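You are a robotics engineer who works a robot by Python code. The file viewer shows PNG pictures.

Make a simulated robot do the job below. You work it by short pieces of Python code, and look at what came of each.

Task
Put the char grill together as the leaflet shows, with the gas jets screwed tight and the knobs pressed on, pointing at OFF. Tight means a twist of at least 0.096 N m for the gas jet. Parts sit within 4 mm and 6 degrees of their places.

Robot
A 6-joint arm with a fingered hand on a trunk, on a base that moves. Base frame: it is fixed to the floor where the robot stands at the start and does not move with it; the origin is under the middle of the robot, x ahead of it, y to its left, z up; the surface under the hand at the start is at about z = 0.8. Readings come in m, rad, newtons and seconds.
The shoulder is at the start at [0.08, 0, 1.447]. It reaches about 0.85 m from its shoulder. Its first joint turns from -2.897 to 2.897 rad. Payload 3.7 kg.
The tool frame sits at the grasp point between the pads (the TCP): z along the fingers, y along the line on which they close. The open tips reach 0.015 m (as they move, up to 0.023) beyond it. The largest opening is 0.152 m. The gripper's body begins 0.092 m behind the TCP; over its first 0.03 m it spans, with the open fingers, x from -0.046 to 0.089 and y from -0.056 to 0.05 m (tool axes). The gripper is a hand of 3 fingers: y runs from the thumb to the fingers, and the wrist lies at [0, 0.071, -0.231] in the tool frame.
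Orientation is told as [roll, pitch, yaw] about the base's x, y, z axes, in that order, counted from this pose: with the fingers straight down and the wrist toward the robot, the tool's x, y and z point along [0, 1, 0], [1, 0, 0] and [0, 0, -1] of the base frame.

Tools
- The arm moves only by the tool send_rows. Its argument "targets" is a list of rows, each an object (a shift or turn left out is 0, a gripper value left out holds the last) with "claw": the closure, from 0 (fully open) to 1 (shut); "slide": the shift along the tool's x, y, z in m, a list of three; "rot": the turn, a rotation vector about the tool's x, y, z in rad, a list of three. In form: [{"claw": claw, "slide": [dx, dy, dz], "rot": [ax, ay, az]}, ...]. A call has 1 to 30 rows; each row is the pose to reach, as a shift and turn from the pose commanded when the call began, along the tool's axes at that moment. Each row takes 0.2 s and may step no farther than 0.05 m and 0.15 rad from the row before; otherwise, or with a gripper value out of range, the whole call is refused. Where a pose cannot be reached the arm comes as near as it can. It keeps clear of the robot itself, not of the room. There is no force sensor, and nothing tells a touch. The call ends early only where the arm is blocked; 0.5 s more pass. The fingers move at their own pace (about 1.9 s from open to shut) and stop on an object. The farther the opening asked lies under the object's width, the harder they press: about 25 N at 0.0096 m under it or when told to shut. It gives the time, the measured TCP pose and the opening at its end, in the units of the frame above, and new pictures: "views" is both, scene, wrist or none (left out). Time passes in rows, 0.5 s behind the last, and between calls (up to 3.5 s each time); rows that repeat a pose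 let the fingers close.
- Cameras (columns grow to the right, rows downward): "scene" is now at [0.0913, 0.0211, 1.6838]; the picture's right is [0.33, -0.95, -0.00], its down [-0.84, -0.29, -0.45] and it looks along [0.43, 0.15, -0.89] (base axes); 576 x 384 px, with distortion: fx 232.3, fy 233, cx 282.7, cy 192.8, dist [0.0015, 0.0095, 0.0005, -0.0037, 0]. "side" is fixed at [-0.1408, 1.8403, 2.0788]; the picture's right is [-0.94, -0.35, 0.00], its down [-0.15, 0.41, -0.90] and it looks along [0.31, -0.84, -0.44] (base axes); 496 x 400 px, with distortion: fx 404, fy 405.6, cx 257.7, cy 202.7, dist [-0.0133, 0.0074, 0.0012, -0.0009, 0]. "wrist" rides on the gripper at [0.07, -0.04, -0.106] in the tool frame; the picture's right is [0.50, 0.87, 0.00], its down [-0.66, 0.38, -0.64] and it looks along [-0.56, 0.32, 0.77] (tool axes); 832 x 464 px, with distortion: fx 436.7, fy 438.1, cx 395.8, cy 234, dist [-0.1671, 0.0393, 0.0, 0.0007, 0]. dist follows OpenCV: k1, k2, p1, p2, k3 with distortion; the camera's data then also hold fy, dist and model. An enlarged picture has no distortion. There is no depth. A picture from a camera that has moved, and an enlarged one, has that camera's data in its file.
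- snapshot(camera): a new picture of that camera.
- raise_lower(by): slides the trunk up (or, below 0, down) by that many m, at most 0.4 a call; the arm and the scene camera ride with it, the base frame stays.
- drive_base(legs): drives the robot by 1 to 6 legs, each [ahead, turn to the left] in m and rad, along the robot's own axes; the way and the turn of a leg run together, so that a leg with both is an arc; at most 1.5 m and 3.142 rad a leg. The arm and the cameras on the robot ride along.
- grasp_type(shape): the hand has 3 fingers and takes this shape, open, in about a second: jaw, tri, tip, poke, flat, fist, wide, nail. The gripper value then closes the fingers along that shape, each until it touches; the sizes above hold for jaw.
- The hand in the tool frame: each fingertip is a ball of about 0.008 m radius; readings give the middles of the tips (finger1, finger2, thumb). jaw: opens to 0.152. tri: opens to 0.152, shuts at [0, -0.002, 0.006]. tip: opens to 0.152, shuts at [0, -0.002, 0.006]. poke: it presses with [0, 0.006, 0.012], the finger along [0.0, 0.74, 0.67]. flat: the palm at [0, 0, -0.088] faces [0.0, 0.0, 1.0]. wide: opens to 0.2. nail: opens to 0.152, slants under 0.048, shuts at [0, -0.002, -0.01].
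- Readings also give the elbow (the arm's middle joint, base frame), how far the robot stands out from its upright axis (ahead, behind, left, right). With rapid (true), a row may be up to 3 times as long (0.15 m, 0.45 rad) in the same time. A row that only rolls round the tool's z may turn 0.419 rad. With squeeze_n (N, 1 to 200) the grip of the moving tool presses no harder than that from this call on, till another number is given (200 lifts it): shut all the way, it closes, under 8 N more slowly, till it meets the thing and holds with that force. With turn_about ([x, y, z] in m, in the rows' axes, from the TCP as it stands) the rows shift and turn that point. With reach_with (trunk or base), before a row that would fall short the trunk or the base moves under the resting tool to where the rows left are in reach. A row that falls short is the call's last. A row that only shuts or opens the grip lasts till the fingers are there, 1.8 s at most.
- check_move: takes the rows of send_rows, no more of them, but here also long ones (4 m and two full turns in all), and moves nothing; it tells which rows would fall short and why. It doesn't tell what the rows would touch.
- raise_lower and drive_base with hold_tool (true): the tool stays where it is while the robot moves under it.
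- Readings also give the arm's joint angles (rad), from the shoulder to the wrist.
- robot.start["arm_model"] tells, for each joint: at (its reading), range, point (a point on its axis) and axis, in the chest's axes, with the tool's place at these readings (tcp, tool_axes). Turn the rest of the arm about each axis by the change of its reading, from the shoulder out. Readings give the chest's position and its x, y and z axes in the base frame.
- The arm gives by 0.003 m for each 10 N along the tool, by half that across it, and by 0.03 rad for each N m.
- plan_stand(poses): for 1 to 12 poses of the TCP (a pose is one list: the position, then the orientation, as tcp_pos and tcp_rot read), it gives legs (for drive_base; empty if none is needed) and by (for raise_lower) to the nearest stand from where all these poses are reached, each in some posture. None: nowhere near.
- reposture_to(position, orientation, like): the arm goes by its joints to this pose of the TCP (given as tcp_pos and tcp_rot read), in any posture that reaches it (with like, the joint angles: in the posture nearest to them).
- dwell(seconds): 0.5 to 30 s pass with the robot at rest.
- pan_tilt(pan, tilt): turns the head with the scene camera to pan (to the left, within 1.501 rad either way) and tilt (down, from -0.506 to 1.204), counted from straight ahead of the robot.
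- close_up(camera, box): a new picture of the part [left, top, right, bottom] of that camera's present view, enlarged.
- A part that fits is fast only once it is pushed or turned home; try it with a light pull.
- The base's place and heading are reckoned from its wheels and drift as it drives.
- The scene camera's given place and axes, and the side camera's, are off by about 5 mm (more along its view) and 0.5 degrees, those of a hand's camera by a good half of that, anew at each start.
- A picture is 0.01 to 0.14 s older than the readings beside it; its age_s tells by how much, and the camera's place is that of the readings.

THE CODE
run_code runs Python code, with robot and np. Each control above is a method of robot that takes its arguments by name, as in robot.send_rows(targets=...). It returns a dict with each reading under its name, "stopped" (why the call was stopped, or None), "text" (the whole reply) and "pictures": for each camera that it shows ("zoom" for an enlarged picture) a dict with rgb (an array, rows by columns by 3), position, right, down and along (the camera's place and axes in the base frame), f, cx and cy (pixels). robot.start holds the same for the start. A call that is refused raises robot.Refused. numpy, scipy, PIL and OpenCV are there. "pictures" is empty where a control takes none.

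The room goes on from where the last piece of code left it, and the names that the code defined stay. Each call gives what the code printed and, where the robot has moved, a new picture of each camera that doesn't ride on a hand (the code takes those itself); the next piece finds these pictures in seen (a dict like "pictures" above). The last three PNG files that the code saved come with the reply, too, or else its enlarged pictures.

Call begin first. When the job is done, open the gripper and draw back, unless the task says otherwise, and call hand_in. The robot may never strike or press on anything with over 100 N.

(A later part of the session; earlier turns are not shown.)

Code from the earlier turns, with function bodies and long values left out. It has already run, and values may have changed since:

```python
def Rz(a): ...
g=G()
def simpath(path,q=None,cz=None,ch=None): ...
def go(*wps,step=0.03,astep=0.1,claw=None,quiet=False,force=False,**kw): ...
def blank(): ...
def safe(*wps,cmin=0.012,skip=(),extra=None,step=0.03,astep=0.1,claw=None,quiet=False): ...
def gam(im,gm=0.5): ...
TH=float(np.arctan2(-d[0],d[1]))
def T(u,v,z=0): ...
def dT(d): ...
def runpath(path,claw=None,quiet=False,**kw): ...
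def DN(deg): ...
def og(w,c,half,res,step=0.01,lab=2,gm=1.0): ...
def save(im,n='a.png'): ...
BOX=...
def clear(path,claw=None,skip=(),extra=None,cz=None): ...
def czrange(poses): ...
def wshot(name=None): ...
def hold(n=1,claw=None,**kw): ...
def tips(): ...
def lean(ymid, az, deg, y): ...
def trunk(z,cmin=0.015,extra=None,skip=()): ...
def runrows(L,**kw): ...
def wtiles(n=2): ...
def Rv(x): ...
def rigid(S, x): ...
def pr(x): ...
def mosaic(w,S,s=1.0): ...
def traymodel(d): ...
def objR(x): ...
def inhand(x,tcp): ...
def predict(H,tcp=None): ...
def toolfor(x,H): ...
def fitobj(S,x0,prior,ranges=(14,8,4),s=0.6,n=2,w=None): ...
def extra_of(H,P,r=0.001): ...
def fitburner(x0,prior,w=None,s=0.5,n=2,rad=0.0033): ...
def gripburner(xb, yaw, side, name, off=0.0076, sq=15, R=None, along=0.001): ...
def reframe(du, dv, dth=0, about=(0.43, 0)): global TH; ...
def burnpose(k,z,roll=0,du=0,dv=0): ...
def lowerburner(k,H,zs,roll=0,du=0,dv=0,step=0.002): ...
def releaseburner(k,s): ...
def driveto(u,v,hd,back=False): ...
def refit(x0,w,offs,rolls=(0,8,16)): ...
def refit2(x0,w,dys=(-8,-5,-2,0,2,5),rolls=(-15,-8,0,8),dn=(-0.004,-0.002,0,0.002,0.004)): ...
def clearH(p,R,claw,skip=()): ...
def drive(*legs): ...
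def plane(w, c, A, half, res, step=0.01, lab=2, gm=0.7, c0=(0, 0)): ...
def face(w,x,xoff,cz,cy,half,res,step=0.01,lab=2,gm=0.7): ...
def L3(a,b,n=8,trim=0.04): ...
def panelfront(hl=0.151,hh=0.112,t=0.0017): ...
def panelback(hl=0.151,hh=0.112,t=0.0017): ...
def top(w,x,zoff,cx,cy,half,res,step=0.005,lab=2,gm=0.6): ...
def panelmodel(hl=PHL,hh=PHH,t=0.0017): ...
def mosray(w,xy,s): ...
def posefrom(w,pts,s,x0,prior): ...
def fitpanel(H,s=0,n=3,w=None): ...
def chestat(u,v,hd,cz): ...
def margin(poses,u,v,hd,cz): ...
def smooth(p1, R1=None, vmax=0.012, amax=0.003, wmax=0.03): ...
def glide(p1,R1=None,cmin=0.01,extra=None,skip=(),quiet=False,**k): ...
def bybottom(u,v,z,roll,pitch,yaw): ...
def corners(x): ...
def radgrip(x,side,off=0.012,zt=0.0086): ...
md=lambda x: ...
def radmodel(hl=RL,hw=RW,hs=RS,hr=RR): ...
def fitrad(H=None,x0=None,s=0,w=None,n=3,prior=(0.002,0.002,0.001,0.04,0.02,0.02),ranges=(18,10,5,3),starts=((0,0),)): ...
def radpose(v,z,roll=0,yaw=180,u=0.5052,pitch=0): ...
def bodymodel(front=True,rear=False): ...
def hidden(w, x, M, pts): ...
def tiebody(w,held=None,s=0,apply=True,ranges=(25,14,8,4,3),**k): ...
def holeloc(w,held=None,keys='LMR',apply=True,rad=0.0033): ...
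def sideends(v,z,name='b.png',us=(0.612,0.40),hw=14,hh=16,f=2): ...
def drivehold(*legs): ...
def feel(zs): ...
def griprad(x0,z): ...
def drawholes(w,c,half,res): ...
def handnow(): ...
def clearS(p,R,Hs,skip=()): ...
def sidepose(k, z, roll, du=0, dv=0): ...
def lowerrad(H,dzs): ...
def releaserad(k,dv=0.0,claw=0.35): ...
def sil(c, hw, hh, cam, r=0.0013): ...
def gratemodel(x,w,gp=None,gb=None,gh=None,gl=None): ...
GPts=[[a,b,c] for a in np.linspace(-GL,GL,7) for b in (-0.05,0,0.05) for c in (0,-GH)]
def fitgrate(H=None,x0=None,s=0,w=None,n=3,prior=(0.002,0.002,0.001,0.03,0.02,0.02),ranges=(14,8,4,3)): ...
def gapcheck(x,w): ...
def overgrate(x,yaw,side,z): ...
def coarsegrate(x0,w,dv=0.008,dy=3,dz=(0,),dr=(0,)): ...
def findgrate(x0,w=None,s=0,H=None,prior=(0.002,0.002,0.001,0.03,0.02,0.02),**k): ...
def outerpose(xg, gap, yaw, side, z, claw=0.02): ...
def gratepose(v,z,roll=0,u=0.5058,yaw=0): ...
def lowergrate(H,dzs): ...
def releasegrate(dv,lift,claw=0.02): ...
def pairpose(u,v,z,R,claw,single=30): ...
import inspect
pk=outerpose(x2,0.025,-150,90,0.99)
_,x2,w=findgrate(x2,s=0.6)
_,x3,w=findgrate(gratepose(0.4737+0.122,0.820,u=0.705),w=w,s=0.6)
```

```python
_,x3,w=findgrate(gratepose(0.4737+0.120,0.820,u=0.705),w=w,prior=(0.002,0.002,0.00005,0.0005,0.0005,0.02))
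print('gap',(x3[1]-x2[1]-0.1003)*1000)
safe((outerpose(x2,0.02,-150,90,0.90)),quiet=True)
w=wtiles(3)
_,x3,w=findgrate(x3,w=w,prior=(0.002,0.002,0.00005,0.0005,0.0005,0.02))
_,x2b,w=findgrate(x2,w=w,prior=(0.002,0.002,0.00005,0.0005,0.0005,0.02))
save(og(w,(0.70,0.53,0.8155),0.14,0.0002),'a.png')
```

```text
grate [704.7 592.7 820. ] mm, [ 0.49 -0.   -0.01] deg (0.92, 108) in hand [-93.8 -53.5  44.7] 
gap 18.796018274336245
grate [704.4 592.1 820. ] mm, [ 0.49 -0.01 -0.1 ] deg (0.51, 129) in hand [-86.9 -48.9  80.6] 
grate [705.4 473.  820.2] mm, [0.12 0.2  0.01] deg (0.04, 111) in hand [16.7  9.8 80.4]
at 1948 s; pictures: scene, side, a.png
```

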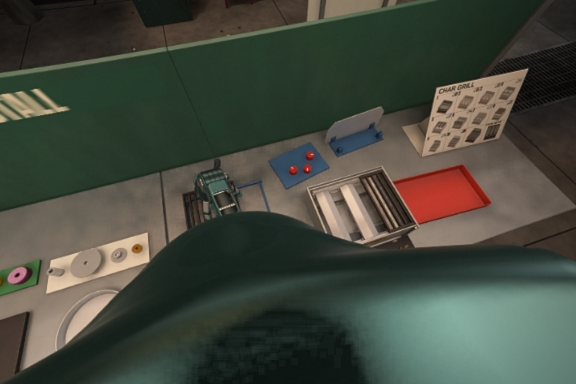

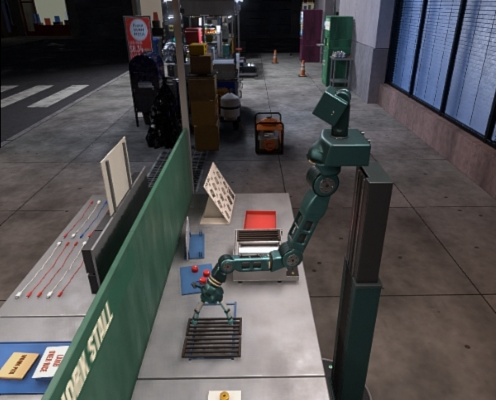

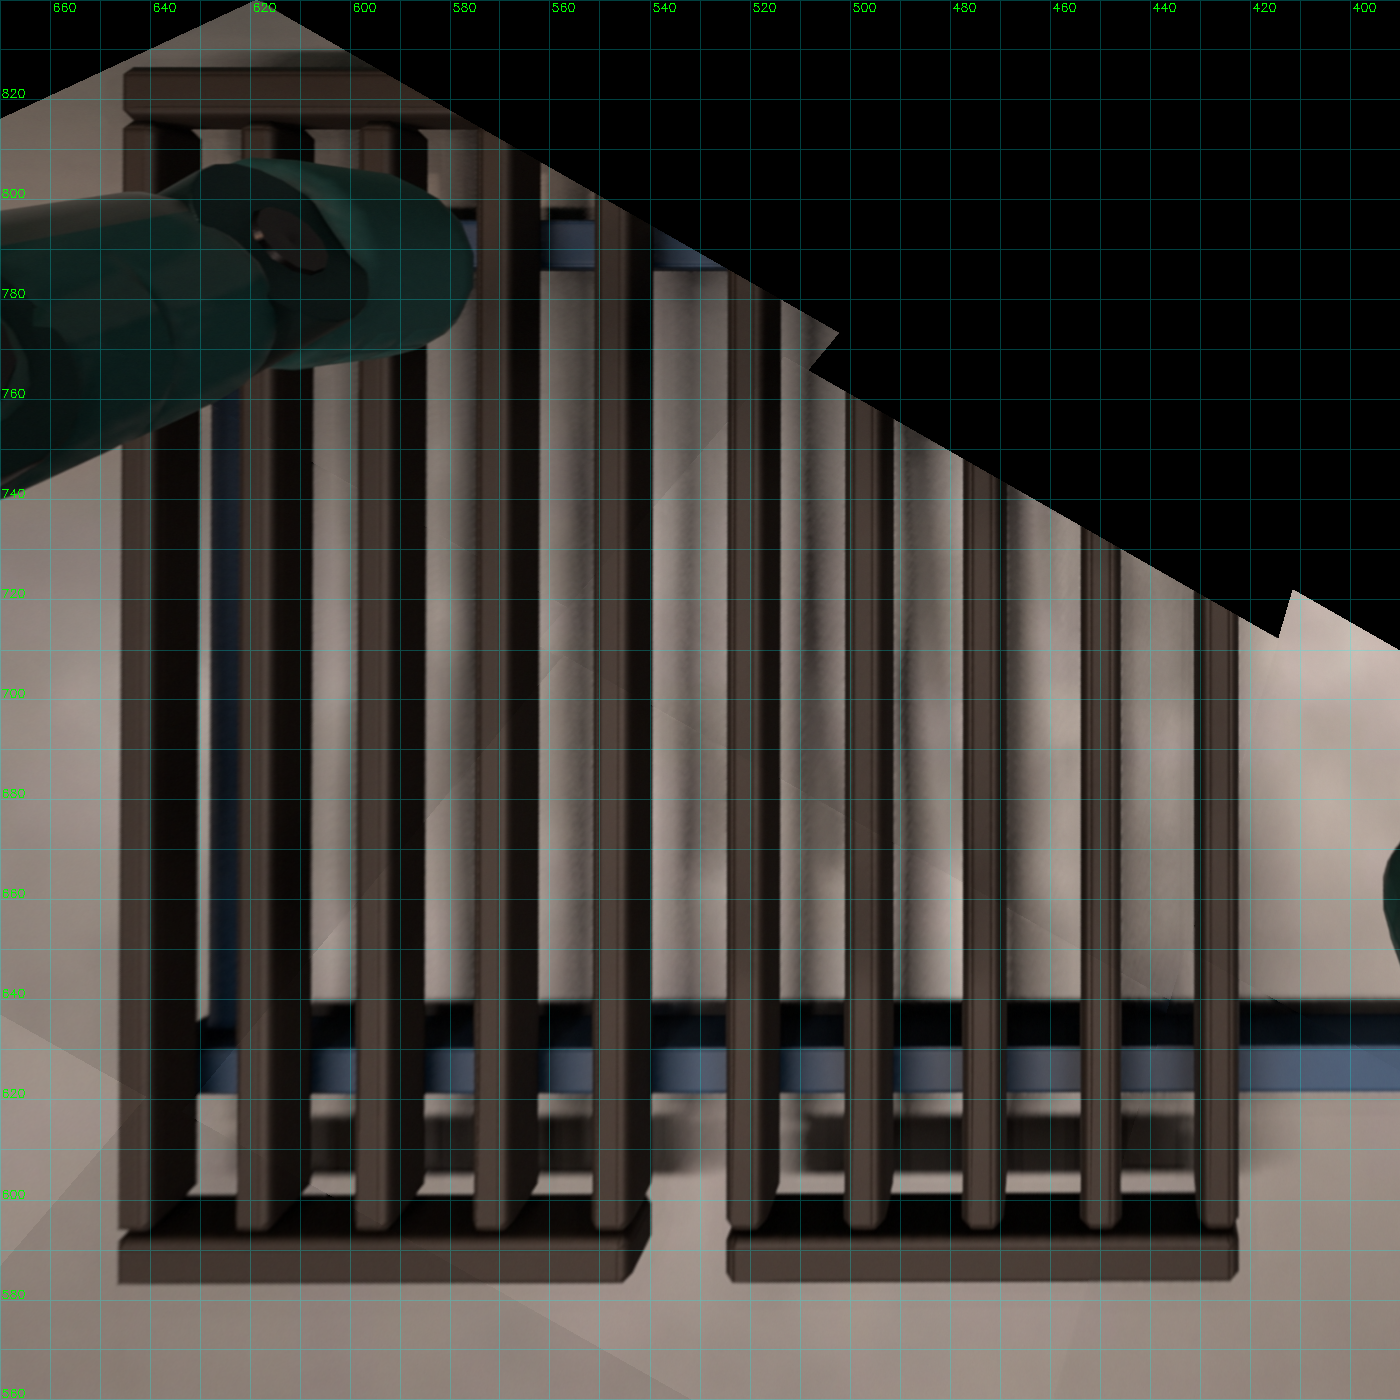

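```python
x2[1]=0.4733
runpath(smooth(*outerpose(x2,0.0188,-150,90,0.842)),quiet=True)
_,x2,w=fitgrate(None,x0=x2,ranges=(9,6,4,3)); gapcheck(x2,w)
runpath(smooth(*outerpose(x2,0.0188,-150,90,0.838),vmax=0.003),quiet=True)
g.free=False
for z in (0.833,0.830,0.8275):
    runpath(smooth(*outerpose(x2,0.0188,-150,90,z),vmax=0.002,amax=0.001),quiet=True); wshot(); print(z,'give',(dT(g.cp-g.p)*1000).round(1))
    if g.cp[2]-g.p[2]>0.002: break
_,xx,w=fitgrate(None,x0=x2,ranges=(9,6,4,3),s=0.6); gapcheck(xx,w)
```

```text
grate [705.3 473.1 820.8] mm, [0.16 0.4  0.04] deg (0.49, 123) in hand [16.4  9.6 21.6] 
   tips in grate axes [[0.2, -64.4, 16.0], [-71.4, 61.3, 14.6], [71.9, 60.8, 15.4]]
0.833 give [ 0.4 -0.3 -0.4]
0.83 give [ 1.2 -0.1  0.6]
0.8275 give [-0.4 -1.   0.2]
grate [705.1 472.1 820.9] mm, [0.03 0.25 0.12] deg (0.46, 118) in hand [16.   9.   6.7] 
   tips in grate axes [[-0.1, -65.0, 1.0], [-71.6, 60.7, 0.4], [71.7, 60.1, 0.1]]
at 1955 s; pictures: scene, side, a.png
```

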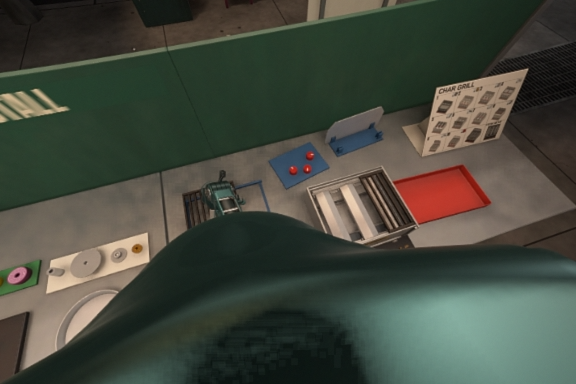

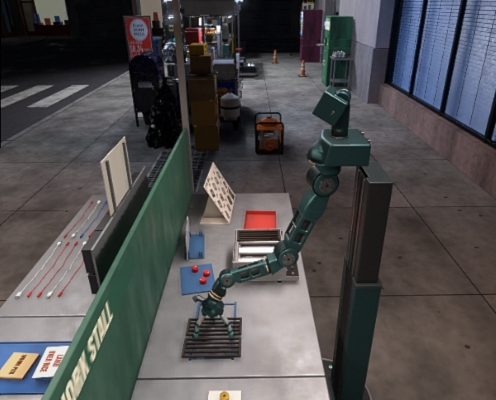

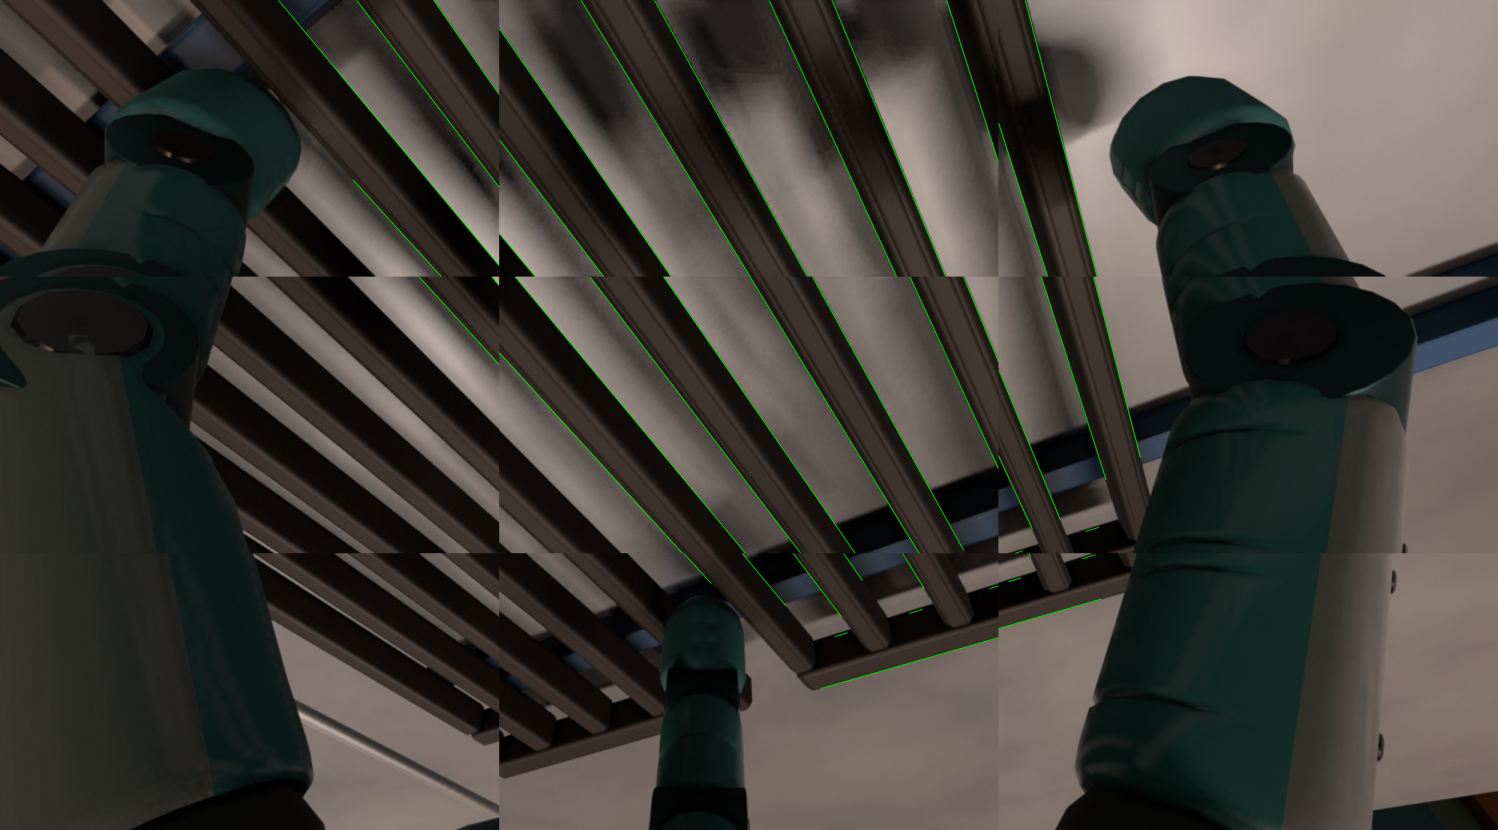

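```python
runpath(smooth(g.p+Rz(TH)@[0,-0.010,0],vmax=0.002,amax=0.001),quiet=True)
xx[1]-=0.008
_,xx,w=findgrate(xx,dv=0.006); gapcheck(xx,w); print('give',(dT(g.cp-g.p)*1000).round(1))
for z in (0.824,0.8215):
    runpath(smooth(*outerpose(xx,0.023,-150,90,z),vmax=0.002,amax=0.001),quiet=True); wshot(); print(z,'give',(dT(g.cp-g.p)*1000).round(1))
    if g.cp[2]-g.p[2]>0.002: break
_,xx,w=fitgrate(None,x0=xx,ranges=(9,6,4,3),s=0.6); gapcheck(xx,w)
```

```text
grate [705.3 466.4 821. ] mm, [0.04 0.16 0.01] deg (0.52, 116) in hand [13.2  8.8  5.8] 
   tips in grate axes [[1.4, -67.5, -0.0], [-71.9, 57.5, -0.4], [72.9, 57.8, -0.8]]
give [ 1.1  0.8 -0.7]
0.824 give [ 0.5 -1.   0.5]
0.8215 give [-0.1 -0.1  0.8]
grate [704.7 466.  821. ] mm, [0.04 0.26 0.06] deg (0.49, 116) in hand [17.6 10.8  1.2] 
   tips in grate axes [[0.9, -62.7, -4.6], [-71.5, 62.8, -4.2], [72.4, 62.6, -5.4]]
at 1959 s; pictures: scene, side, a.png
```

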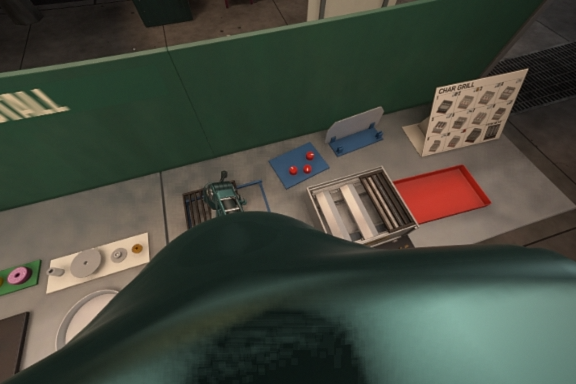

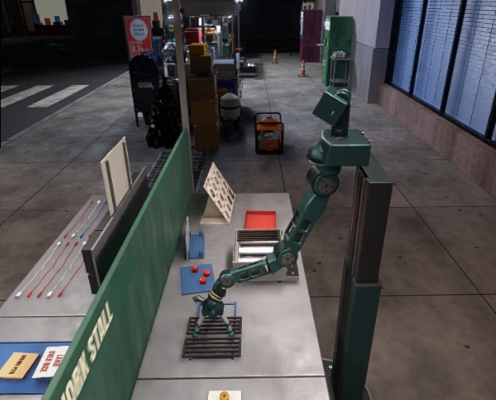

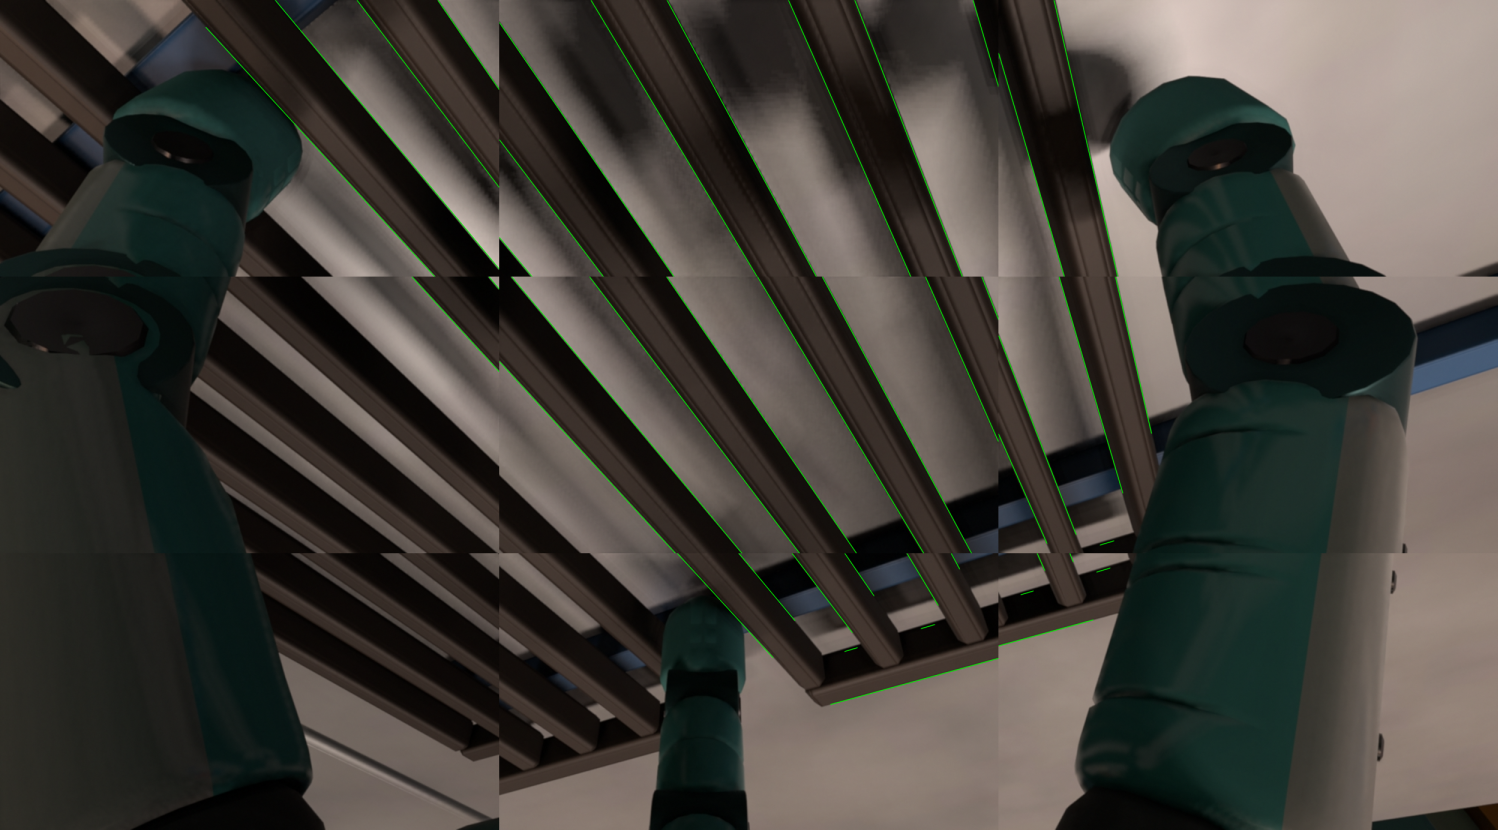

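```python
hold(3,0.06)
runpath(smooth(np.r_[g.p[:2],0.8203],vmax=0.002,amax=0.001),quiet=True); wshot(); print('give',(dT(g.cp-g.p)*1000).round(1))
hold(6,1.0,squeeze_n=15); print(tips())
Hg,xx,w=fitgrate(None,x0=xx,ranges=(12,6,4,3)); gapcheck(xx,w)
runpath(smooth(g.p+[0,0,0.008],vmax=0.002,amax=0.001),quiet=True); g.free=True
Hg,xx,w=fitgrate(Hg,s=0.6); gapcheck(xx,w); print(tips())
```

```text
give [ 0.1  0.  -0.7]
tips [[67.5, 39.6, 6.7], [-55.8, 32.1, 6.8], [0.6, -66.0, 8.2]] circle c [7.8 3.4] r 69.8 w 125.0
grate [705.  464.9 821.9] mm, [0.19 0.01 0.45] deg (0.43, 105) in hand [20.  12.1 -0.8] 
   tips in grate axes [[-0.4, -54.8, -7.7], [-54.8, 56.1, -7.3], [58.3, 55.5, -9.1]]
grate [705.4 462.4 827.3] mm, [-1.12  0.43  0.36] deg (0.47, 106) in hand [21.2 12.3  0.3] change [1.1 0.1 1.1] [-1.   0.6 -0. ]
   tips in grate axes [[-0.5, -54.8, -6.9], [-53.2, 55.6, -6.1], [55.5, 57.0, -6.2]]
tips [[68.6, 39.9, 6.1], [-53.4, 31.1, 7.2], [-0.8, -64.1, 8.1]] circle c [9.9 3.9] r 68.9 w 123.5
at 1965 s; pictures: scene, side, a.png
```

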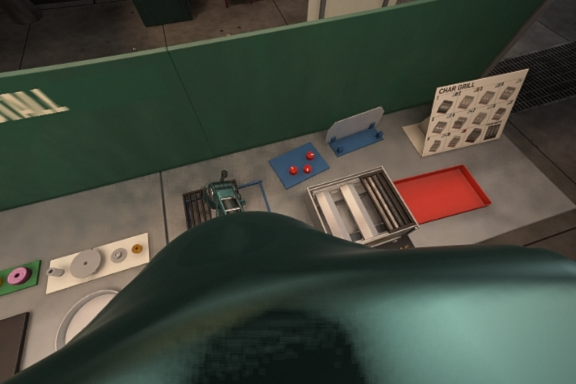

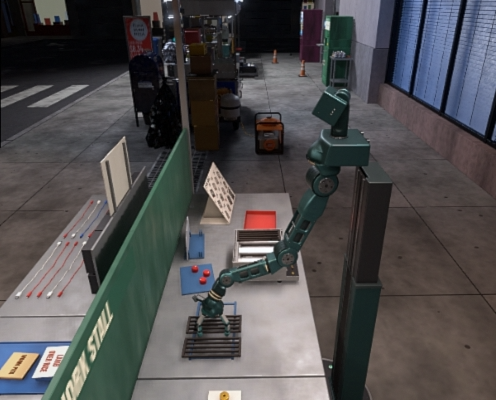

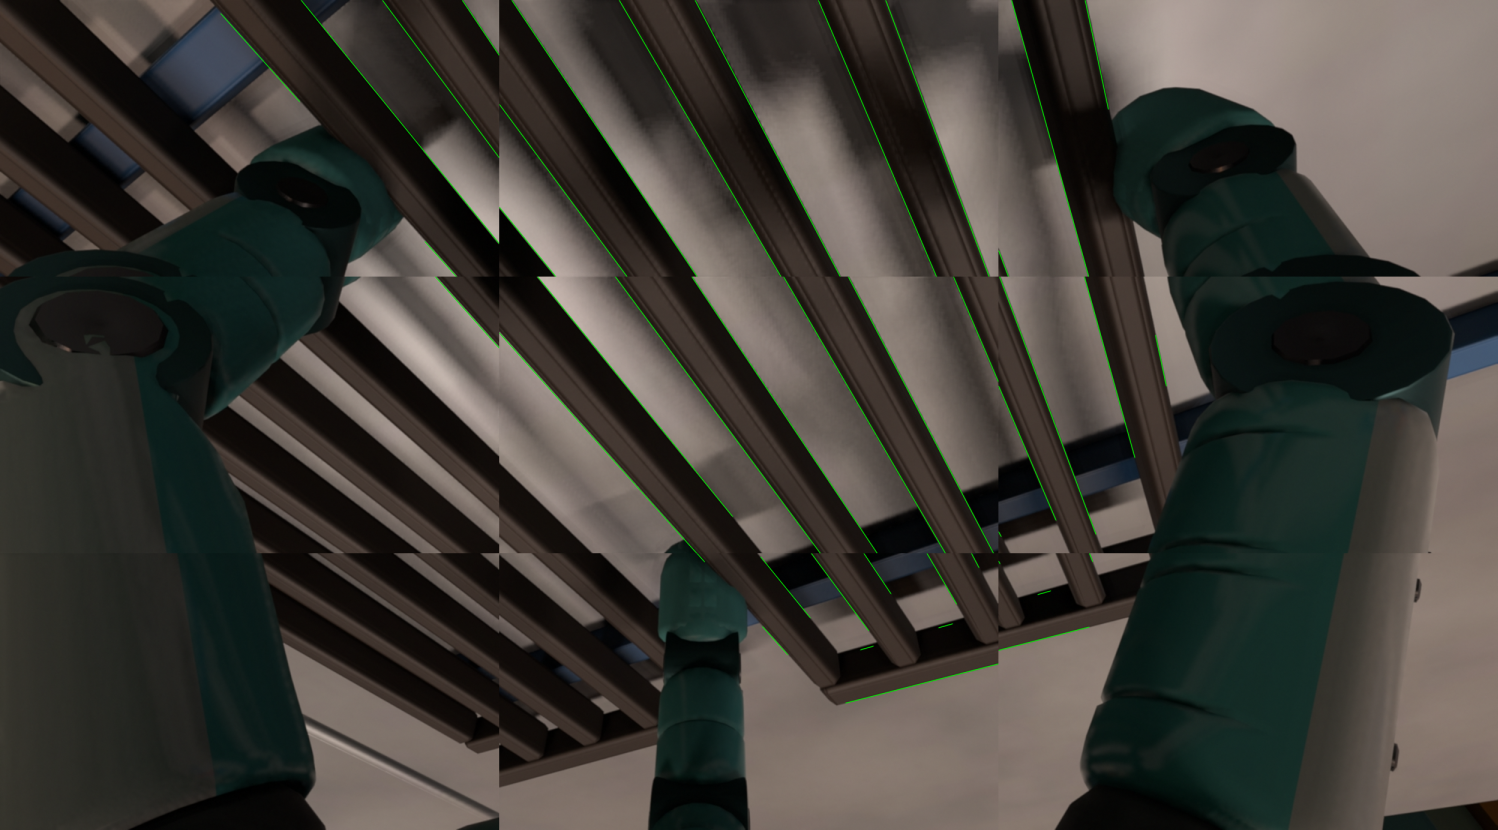

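```python
runpath(smooth(g.p+[0,0,0.02],vmax=0.004,amax=0.001),quiet=True)
Hg,xx,w=fitgrate(Hg); print(tips())
ex=extra_of(Hg,GPts)
p,R=toolfor(gratepose(0.463,0.975,u=0.705),Hg); glide(p,R,cmin=0.0,extra=ex,skip=('grates',),vmax=0.012,amax=0.002)
Hg,xx,w=fitgrate(Hg); print(tips())
p,R=toolfor(gratepose(0.070,0.975,u=0.505),Hg); print(czrange([(p,R),toolfor(gratepose(0.07,0.929),Hg)]))
path=smooth(p,R,vmax=0.014,amax=0.002); print(clear(path,None,(),ex),simpath(path))
blank()
```

```text
grate [705.4 462.1 847.2] mm, [-1.13  0.58  0.3 ] deg (0.48, 106) in hand [21.2 12.4  0.4] change [0.1 0.1 0.1] [-0.   0.1 -0.1]
tips [[68.6, 39.9, 6.1], [-53.4, 31.1, 7.2], [-0.1, -63.4, 7.2]] circle c [9.8 4.5] r 68.6 w 123.5
at T [0.7049 0.4879 0.9746] yaw -150.4 d [-0.3  0.4 -1.3] da [-3.  3. -3.] w 0.1232 cz 1.4661
grate [704.8 463.1 974.5] mm, [-0.15  0.12  0.  ] deg (0.43, 108) in hand [21.3 12.4  0.5] change [ 0.1 -0.1  0.1] [-0.1  0.1  0. ]
tips [[69.8, 40.3, 4.8], [-53.4, 31.1, 7.2], [-0.1, -63.4, 7.2]] circle c [10.5  4.9] r 69.1 w 123.2
[(1.43, 0.03), (1.44, 0.06), (1.45, 0.08), (1.46, 0.11), (1.47, 0.14), (1.48, 0.16)]
(0.0238, 'wallL', (35, 5)) {'bad': [], 'marg': 0.126, 'elbowz': 1.127, 'jump': 0.05, 'q': array([ 1.09,  0.25,  0.  ,  1.68,  0.76, -1.88,  1.8 ])}
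at 1972 s; pictures: scene, side, a.png
```

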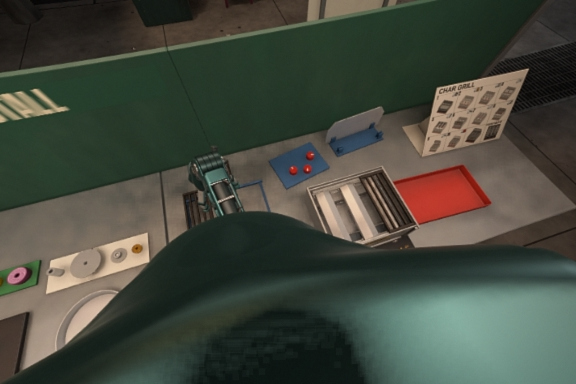

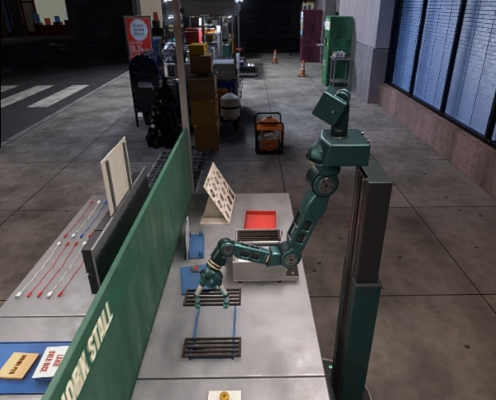

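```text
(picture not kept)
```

```python
runpath(path)
Hg,xx,w=fitgrate(Hg)
p,R=toolfor(gratepose(0.070,0.953,u=0.505),Hg); glide(p,R,cmin=0.002,extra=ex,vmax=0.004,amax=0.001,skip=('frontU',))
Hg,xx,w=fitgrate(Hg)
tiebody(w,apply=False,s=0.6)
sideends(0.07,0.945,us=(0.612,0.388))
```

```text
at T [0.5037 0.0933 0.974 ] yaw -150.4 d [-1.4 -1.3 -2.1] da [-2.  4. -2.] w 0.1222 cz 1.4651
grate [504.9  69.3 973.9] mm, [-0.05 -0.05  0.16] deg (0.48, 108) in hand [21.9 12.   1. ] change [ 0.6 -0.4  0.4] [-0.1 -0.1  0.2]
at T [0.5042 0.0966 0.9543] yaw -150.4 d [-0.5  1.6 -0.3] da [-3.  2.  1.] w 0.1222 cz 1.4651
grate [501.5  70.4 952.8] mm, [0.04 0.04 0.02] deg (0.47, 98) in hand [20.3 15.   1. ] change [-1.6  3.   0.1] [0. 0. 0.]
body [495.9   3.2 896.1] mm, [0.   0.01 0.17] deg (0.67, 55) sd [1.2 0.7 0.9 1.  1.  1.3]
at 1986 s; pictures: scene, side, a.png, b.png
```

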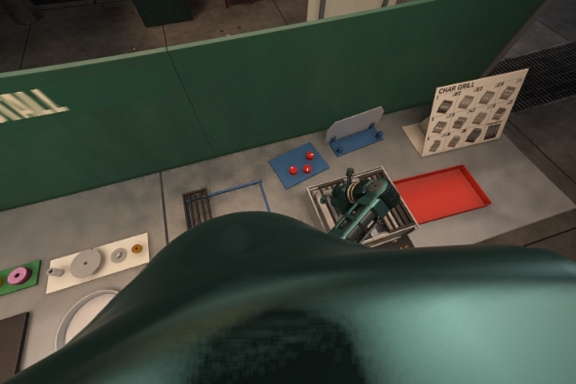

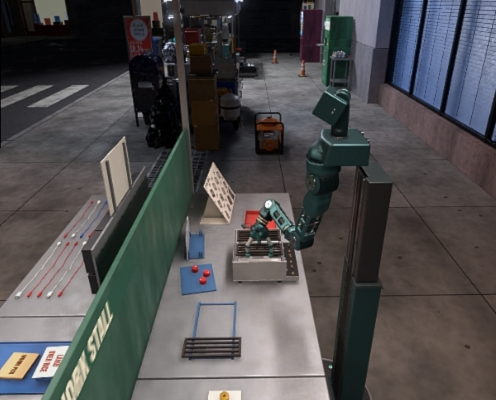

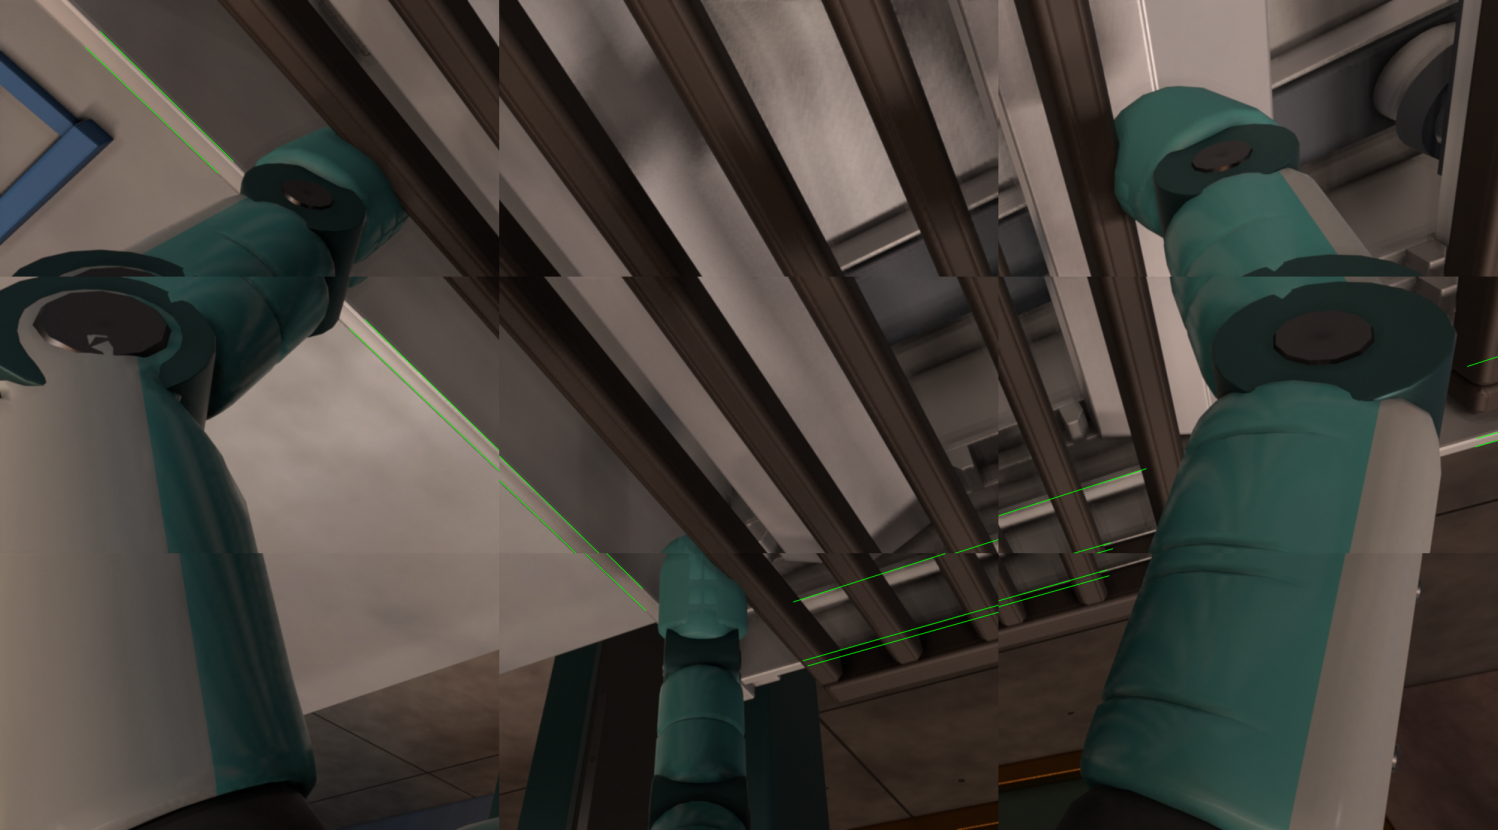

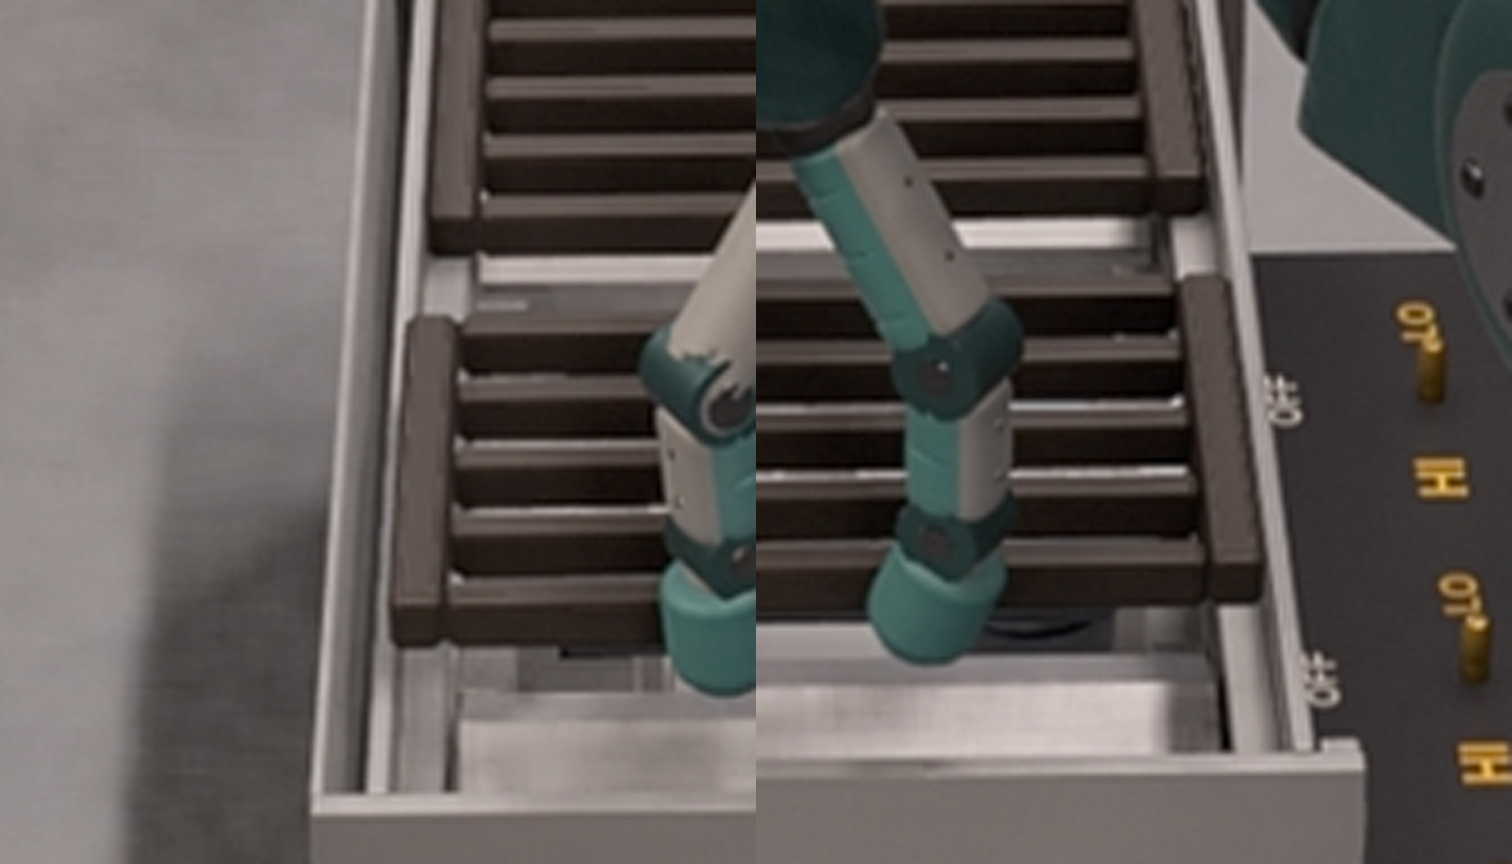

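```python
Hg=(np.array([0.0216,0.0123,0.001]),Hg[1])
runpath(smooth(g.p+Rz(TH)@[-0.0008,0,-0.0035],vmax=0.002,amax=0.001),quiet=True)
_,xx,w=fitgrate(Hg,ranges=(6,4,3))
sideends(0.07,0.942,us=(0.612,0.388))
```

```text
grate [504.3  70.3 949.3] mm, [-0.04  0.04  0.03] deg (0.48, 108) in hand [21.9 12.   1. ] change [ 0.3 -0.3  0. ] [-0.1 -0.   0. ]
at 1987 s; pictures: scene, side, b.png
```

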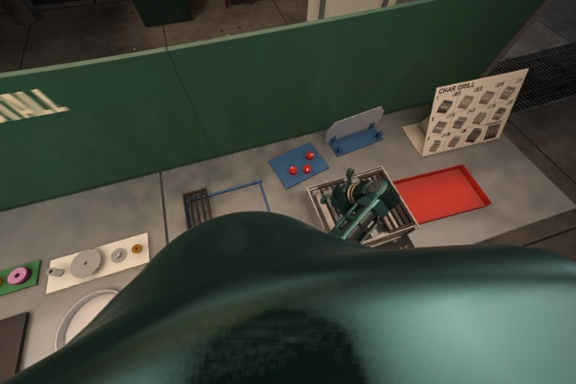

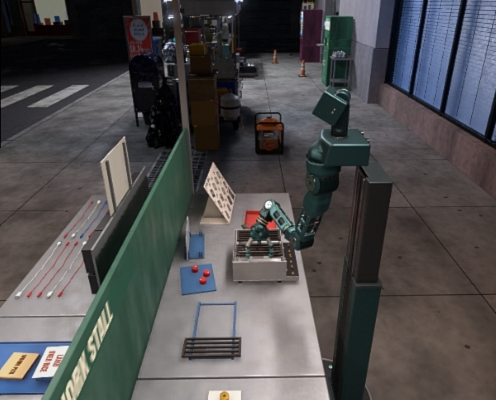

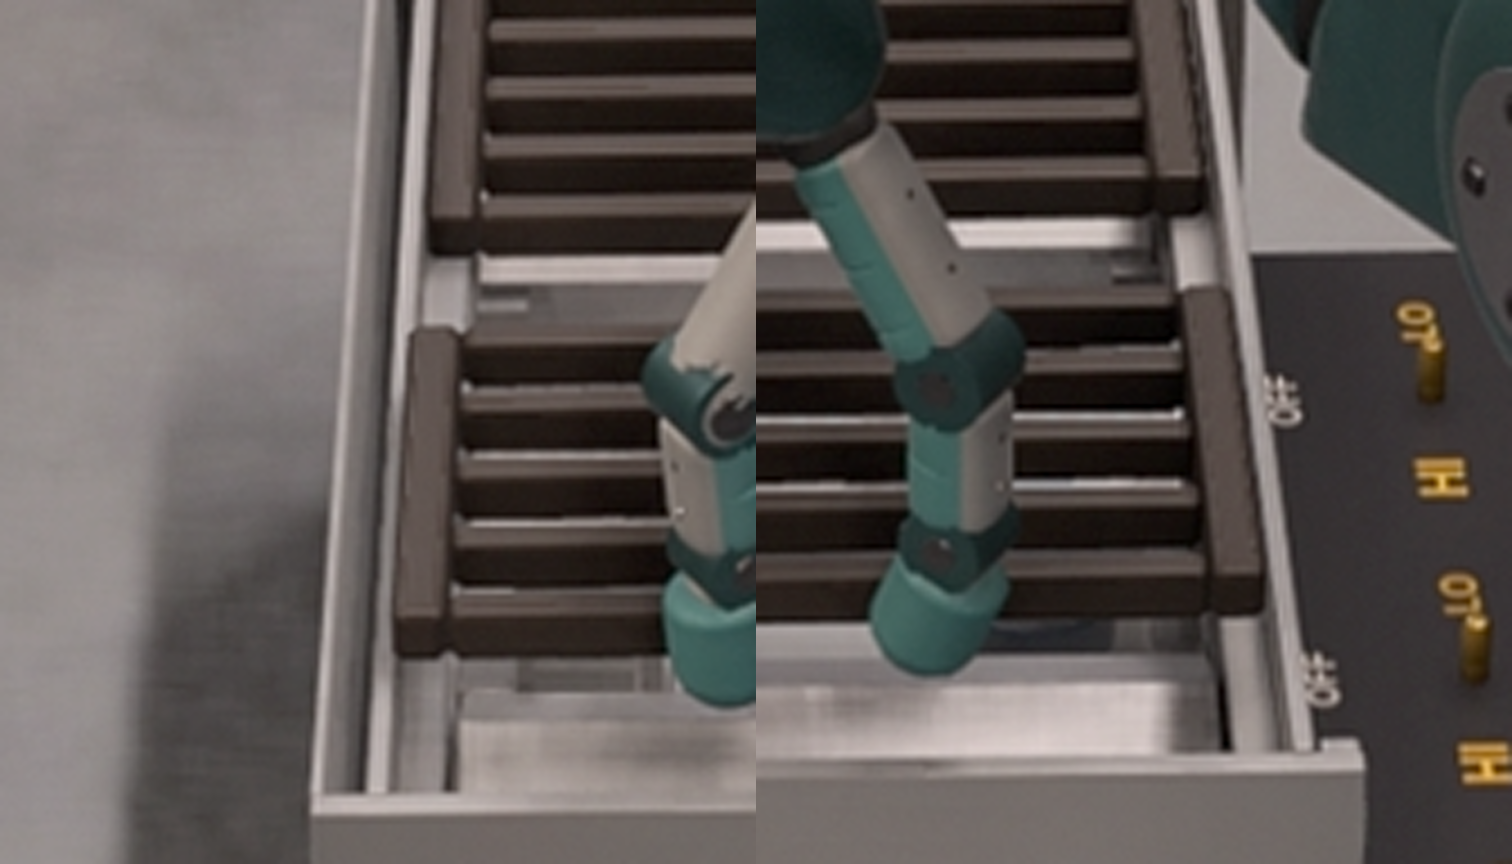

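```python
xx,w=lowergrate(Hg,[0.004,0.008,0.013,0.017,0.020,0.0215,0.023,0.0245])
sideends(0.07,0.93,us=(0.612,0.388))
```

```text
grate [504.   70.5 945.7] mm, [-0.19  0.2   0.02] deg (0.47, 108) in hand [21.9 12.   1. ] change [ 0.3 -0.3  0. ] [-0.1  0.   0. ]
   dz 0.004 give [-0.3  0.2  0.4]
grate [503.9  69.8 942.4] mm, [-0.09  0.19  0.06] deg (0.44, 107) in hand [22. 12.  1.] change [ 0.4 -0.3  0. ] [0. 0. 0.]
   dz 0.008 give [-0.5 -0.4  1.1]
grate [502.7  70.  936.6] mm, [-0.12  0.25  0.12] deg (0.53, 104) in hand [21.1 13.5  1.1] change [-0.5  1.2  0.1] [-0.  0.  0.]
   dz 0.013 give [ 0.  -0.2  0.3]
grate [499.3  70.7 933.3] mm, [-0.12  0.27  0.07] deg (0.5, 99) in hand [19.7 16.1  1.1] change [-1.9  3.8  0.1] [-0.  0.  0.]
   dz 0.017 give [-0.3  0.5  1. ]
grate [504.   71.  929.1] mm, [-0.21  0.19  0.09] deg (0.48, 108) in hand [21.9 12.1  1.1] change [ 0.3 -0.2  0.1] [-0.1 -0.   0. ]
   dz 0.02 give [-0.3  0.8 -0.2]
grate [504.1  70.5 928.9] mm, [-0.11  0.07  0.09] deg (0.51, 108) in hand [21.9 12.2  0.9] change [ 0.3 -0.1 -0.1] [ 0.  -0.1  0. ]
   dz 0.0215 give [-0.1  0.3  0.9]
grate [503.9  70.5 929.7] mm, [0.09 0.05 0.1 ] deg (0.48, 108) in hand [22.  12.1  0.7] change [ 0.4 -0.2 -0.3] [ 0.1 -0.1  0. ]
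   dz 0.023 give [-0.4  0.3  3.1]
at 1995 s; pictures: scene, side, b.png
```

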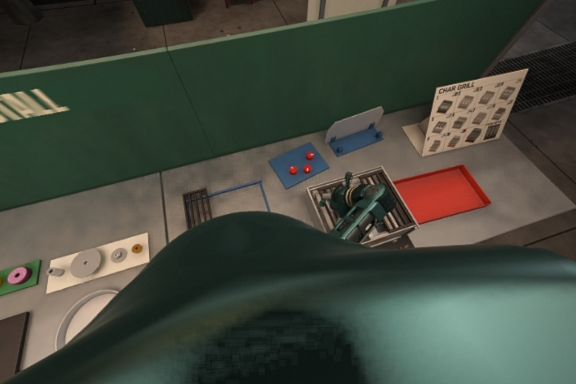

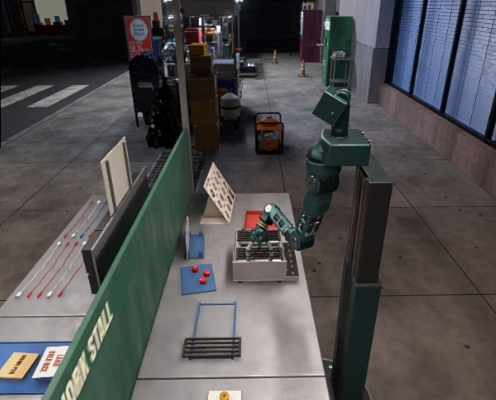

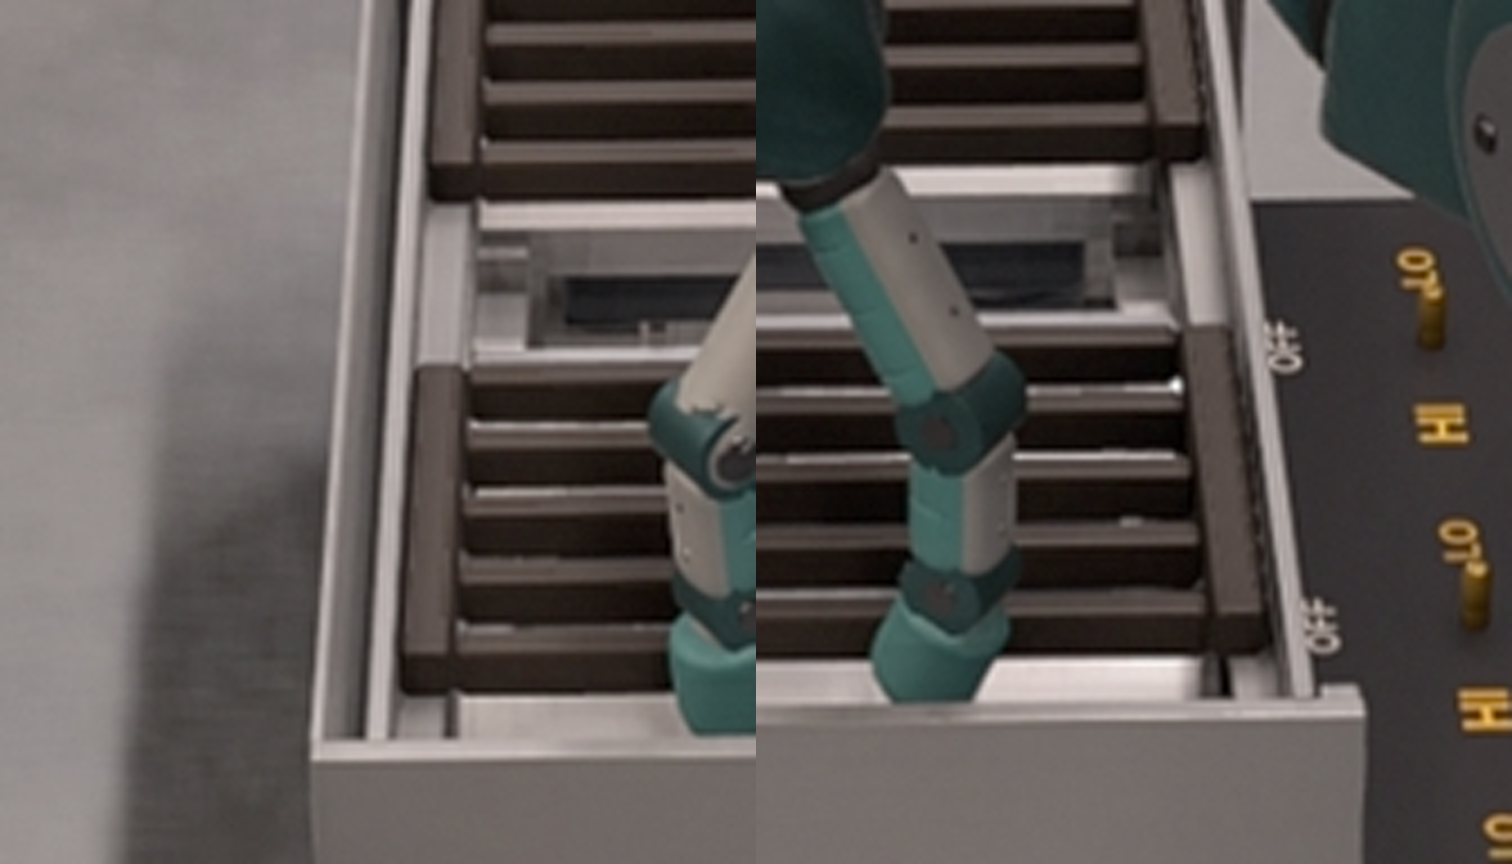

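```python
def releasegrate(dv,lift,claw=0.02,rise=0.003):
    p=g.p+[0,0,lift]; p2=p+Rz(TH)@[0,dv,rise]
    runrows([(p,g.R,1.0),(p+(p2-p)*0.2,g.R,claw),(p+(p2-p)*0.5,g.R,claw),(p+(p2-p)*0.8,g.R,claw),(p2,g.R,claw),(p2,g.R,claw),(p2,g.R,claw)]); g.free=True; print(tips())
    go((g.p+[0,0,0.012],None),step=0.003,quiet=True); go((g.p+[0,0,0.02],None),step=0.007,quiet=True)
releasegrate(-0.004,0.0028)
_,xg2,w=fitgrate(None,x0=gratepose(0.0705,0.929,u=0.504),ranges=(6,4,3))
save(gam(w['rgb'],0.7),'a.png')
```

```text
tips [[72.0, 41.4, 6.3], [-71.4, 41.8, 6.0], [0.0, -83.3, 6.6]] circle c [ 0.2 -0.3] r 83.0 w 149.8
grate [504.4  70.2 928.9] mm, [0.11 0.02 0.03] deg (0.47, 115) in hand [19.4 10.5 36.8] 
at 1999 s; pictures: scene, side, a.png
```

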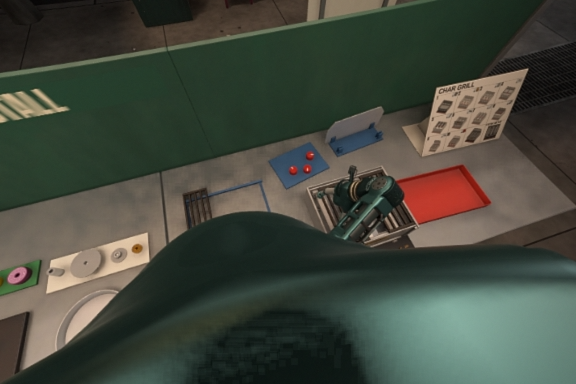

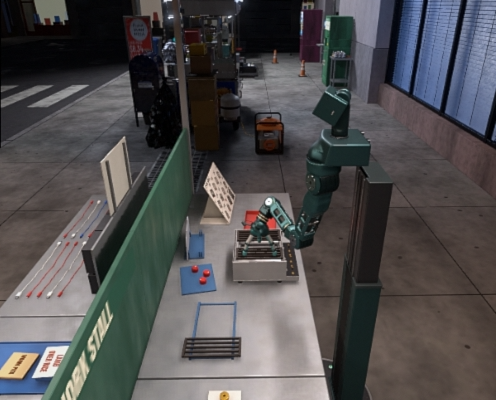

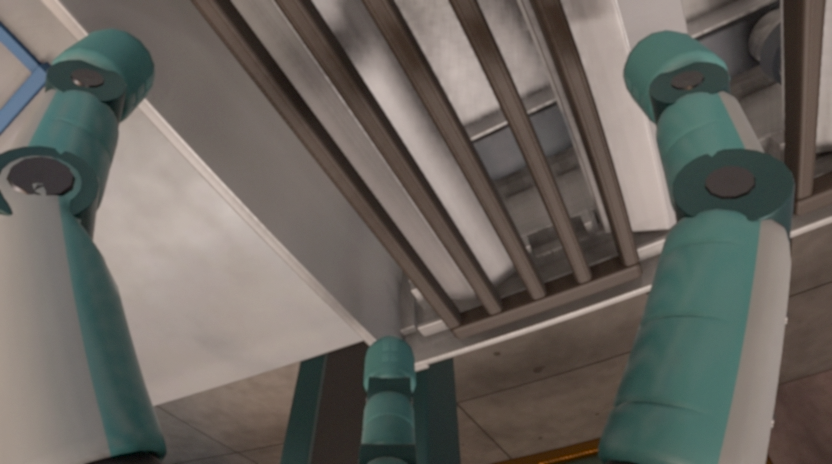

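```python
BOX['g2']=([0.387,0.020,0.8],[0.624,0.1205,0.9295])
cl=0.75; Rl=lean(-150,90,8,-150)
for v in (0.004,0.012,0.045):
    p,R=pairpose(0.505,v,0.926,Rl,cl); print(v,clearH(p,R,cl),czrange([(p,R)])[-4:])
print(BOX['rM'])
hold(3,cl)
p,R=pairpose(0.505,0.004,0.955,Rl,cl); safe((p,R),cmin=0.005,step=0.015)
_,xg2,w=fitgrate(None,x0=xg2,ranges=(6,4,3)); gapcheck(xg2,w)
save(gam(w['rgb'],0.7),'a.png')
```

```text
0.004 [('rM', (0.5, 11)), ('g2', (6.3, 18)), ('g1', (7.0, 5)), ('rR', (30.4, 5))] [(1.45, 0.32), (1.46, 0.35), (1.47, 0.38), (1.48, 0.41)]
0.012 [('g2', (-0.5, 11)), ('rM', (0.5, 11)), ('g1', (15.0, 5)), ('bM', (31.5, 11))] [(1.45, 0.31), (1.46, 0.34), (1.47, 0.37), (1.48, 0.4)]
0.045 [('g2', (-12.0, 11)), ('rM', (6.1, 5)), ('rL', (20.2, 11)), ('bM', (37.1, 5))] [(1.45, 0.29), (1.46, 0.32), (1.47, 0.35), (1.48, 0.38)]
([0.396, -0.03, 0.8], [0.616, 0.03, 0.917])
at T [ 0.5042 -0.0068  0.9648] yaw -150.3 d [-0.8  1.7  2. ] da [ 2. -2. -2.] w 0.0369 cz 1.4645
grate [504.5  70.9 929. ] mm, [-0.15  0.22  0.38] deg (0.5, 83) in hand [-71.9 -41.2  23. ] 
   tips in grate axes [[-0.8, -106.8, 32.8], [-24.5, -65.4, 25.1], [23.2, -66.6, 26.5]]
at 2004 s; pictures: scene, side, a.png
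```

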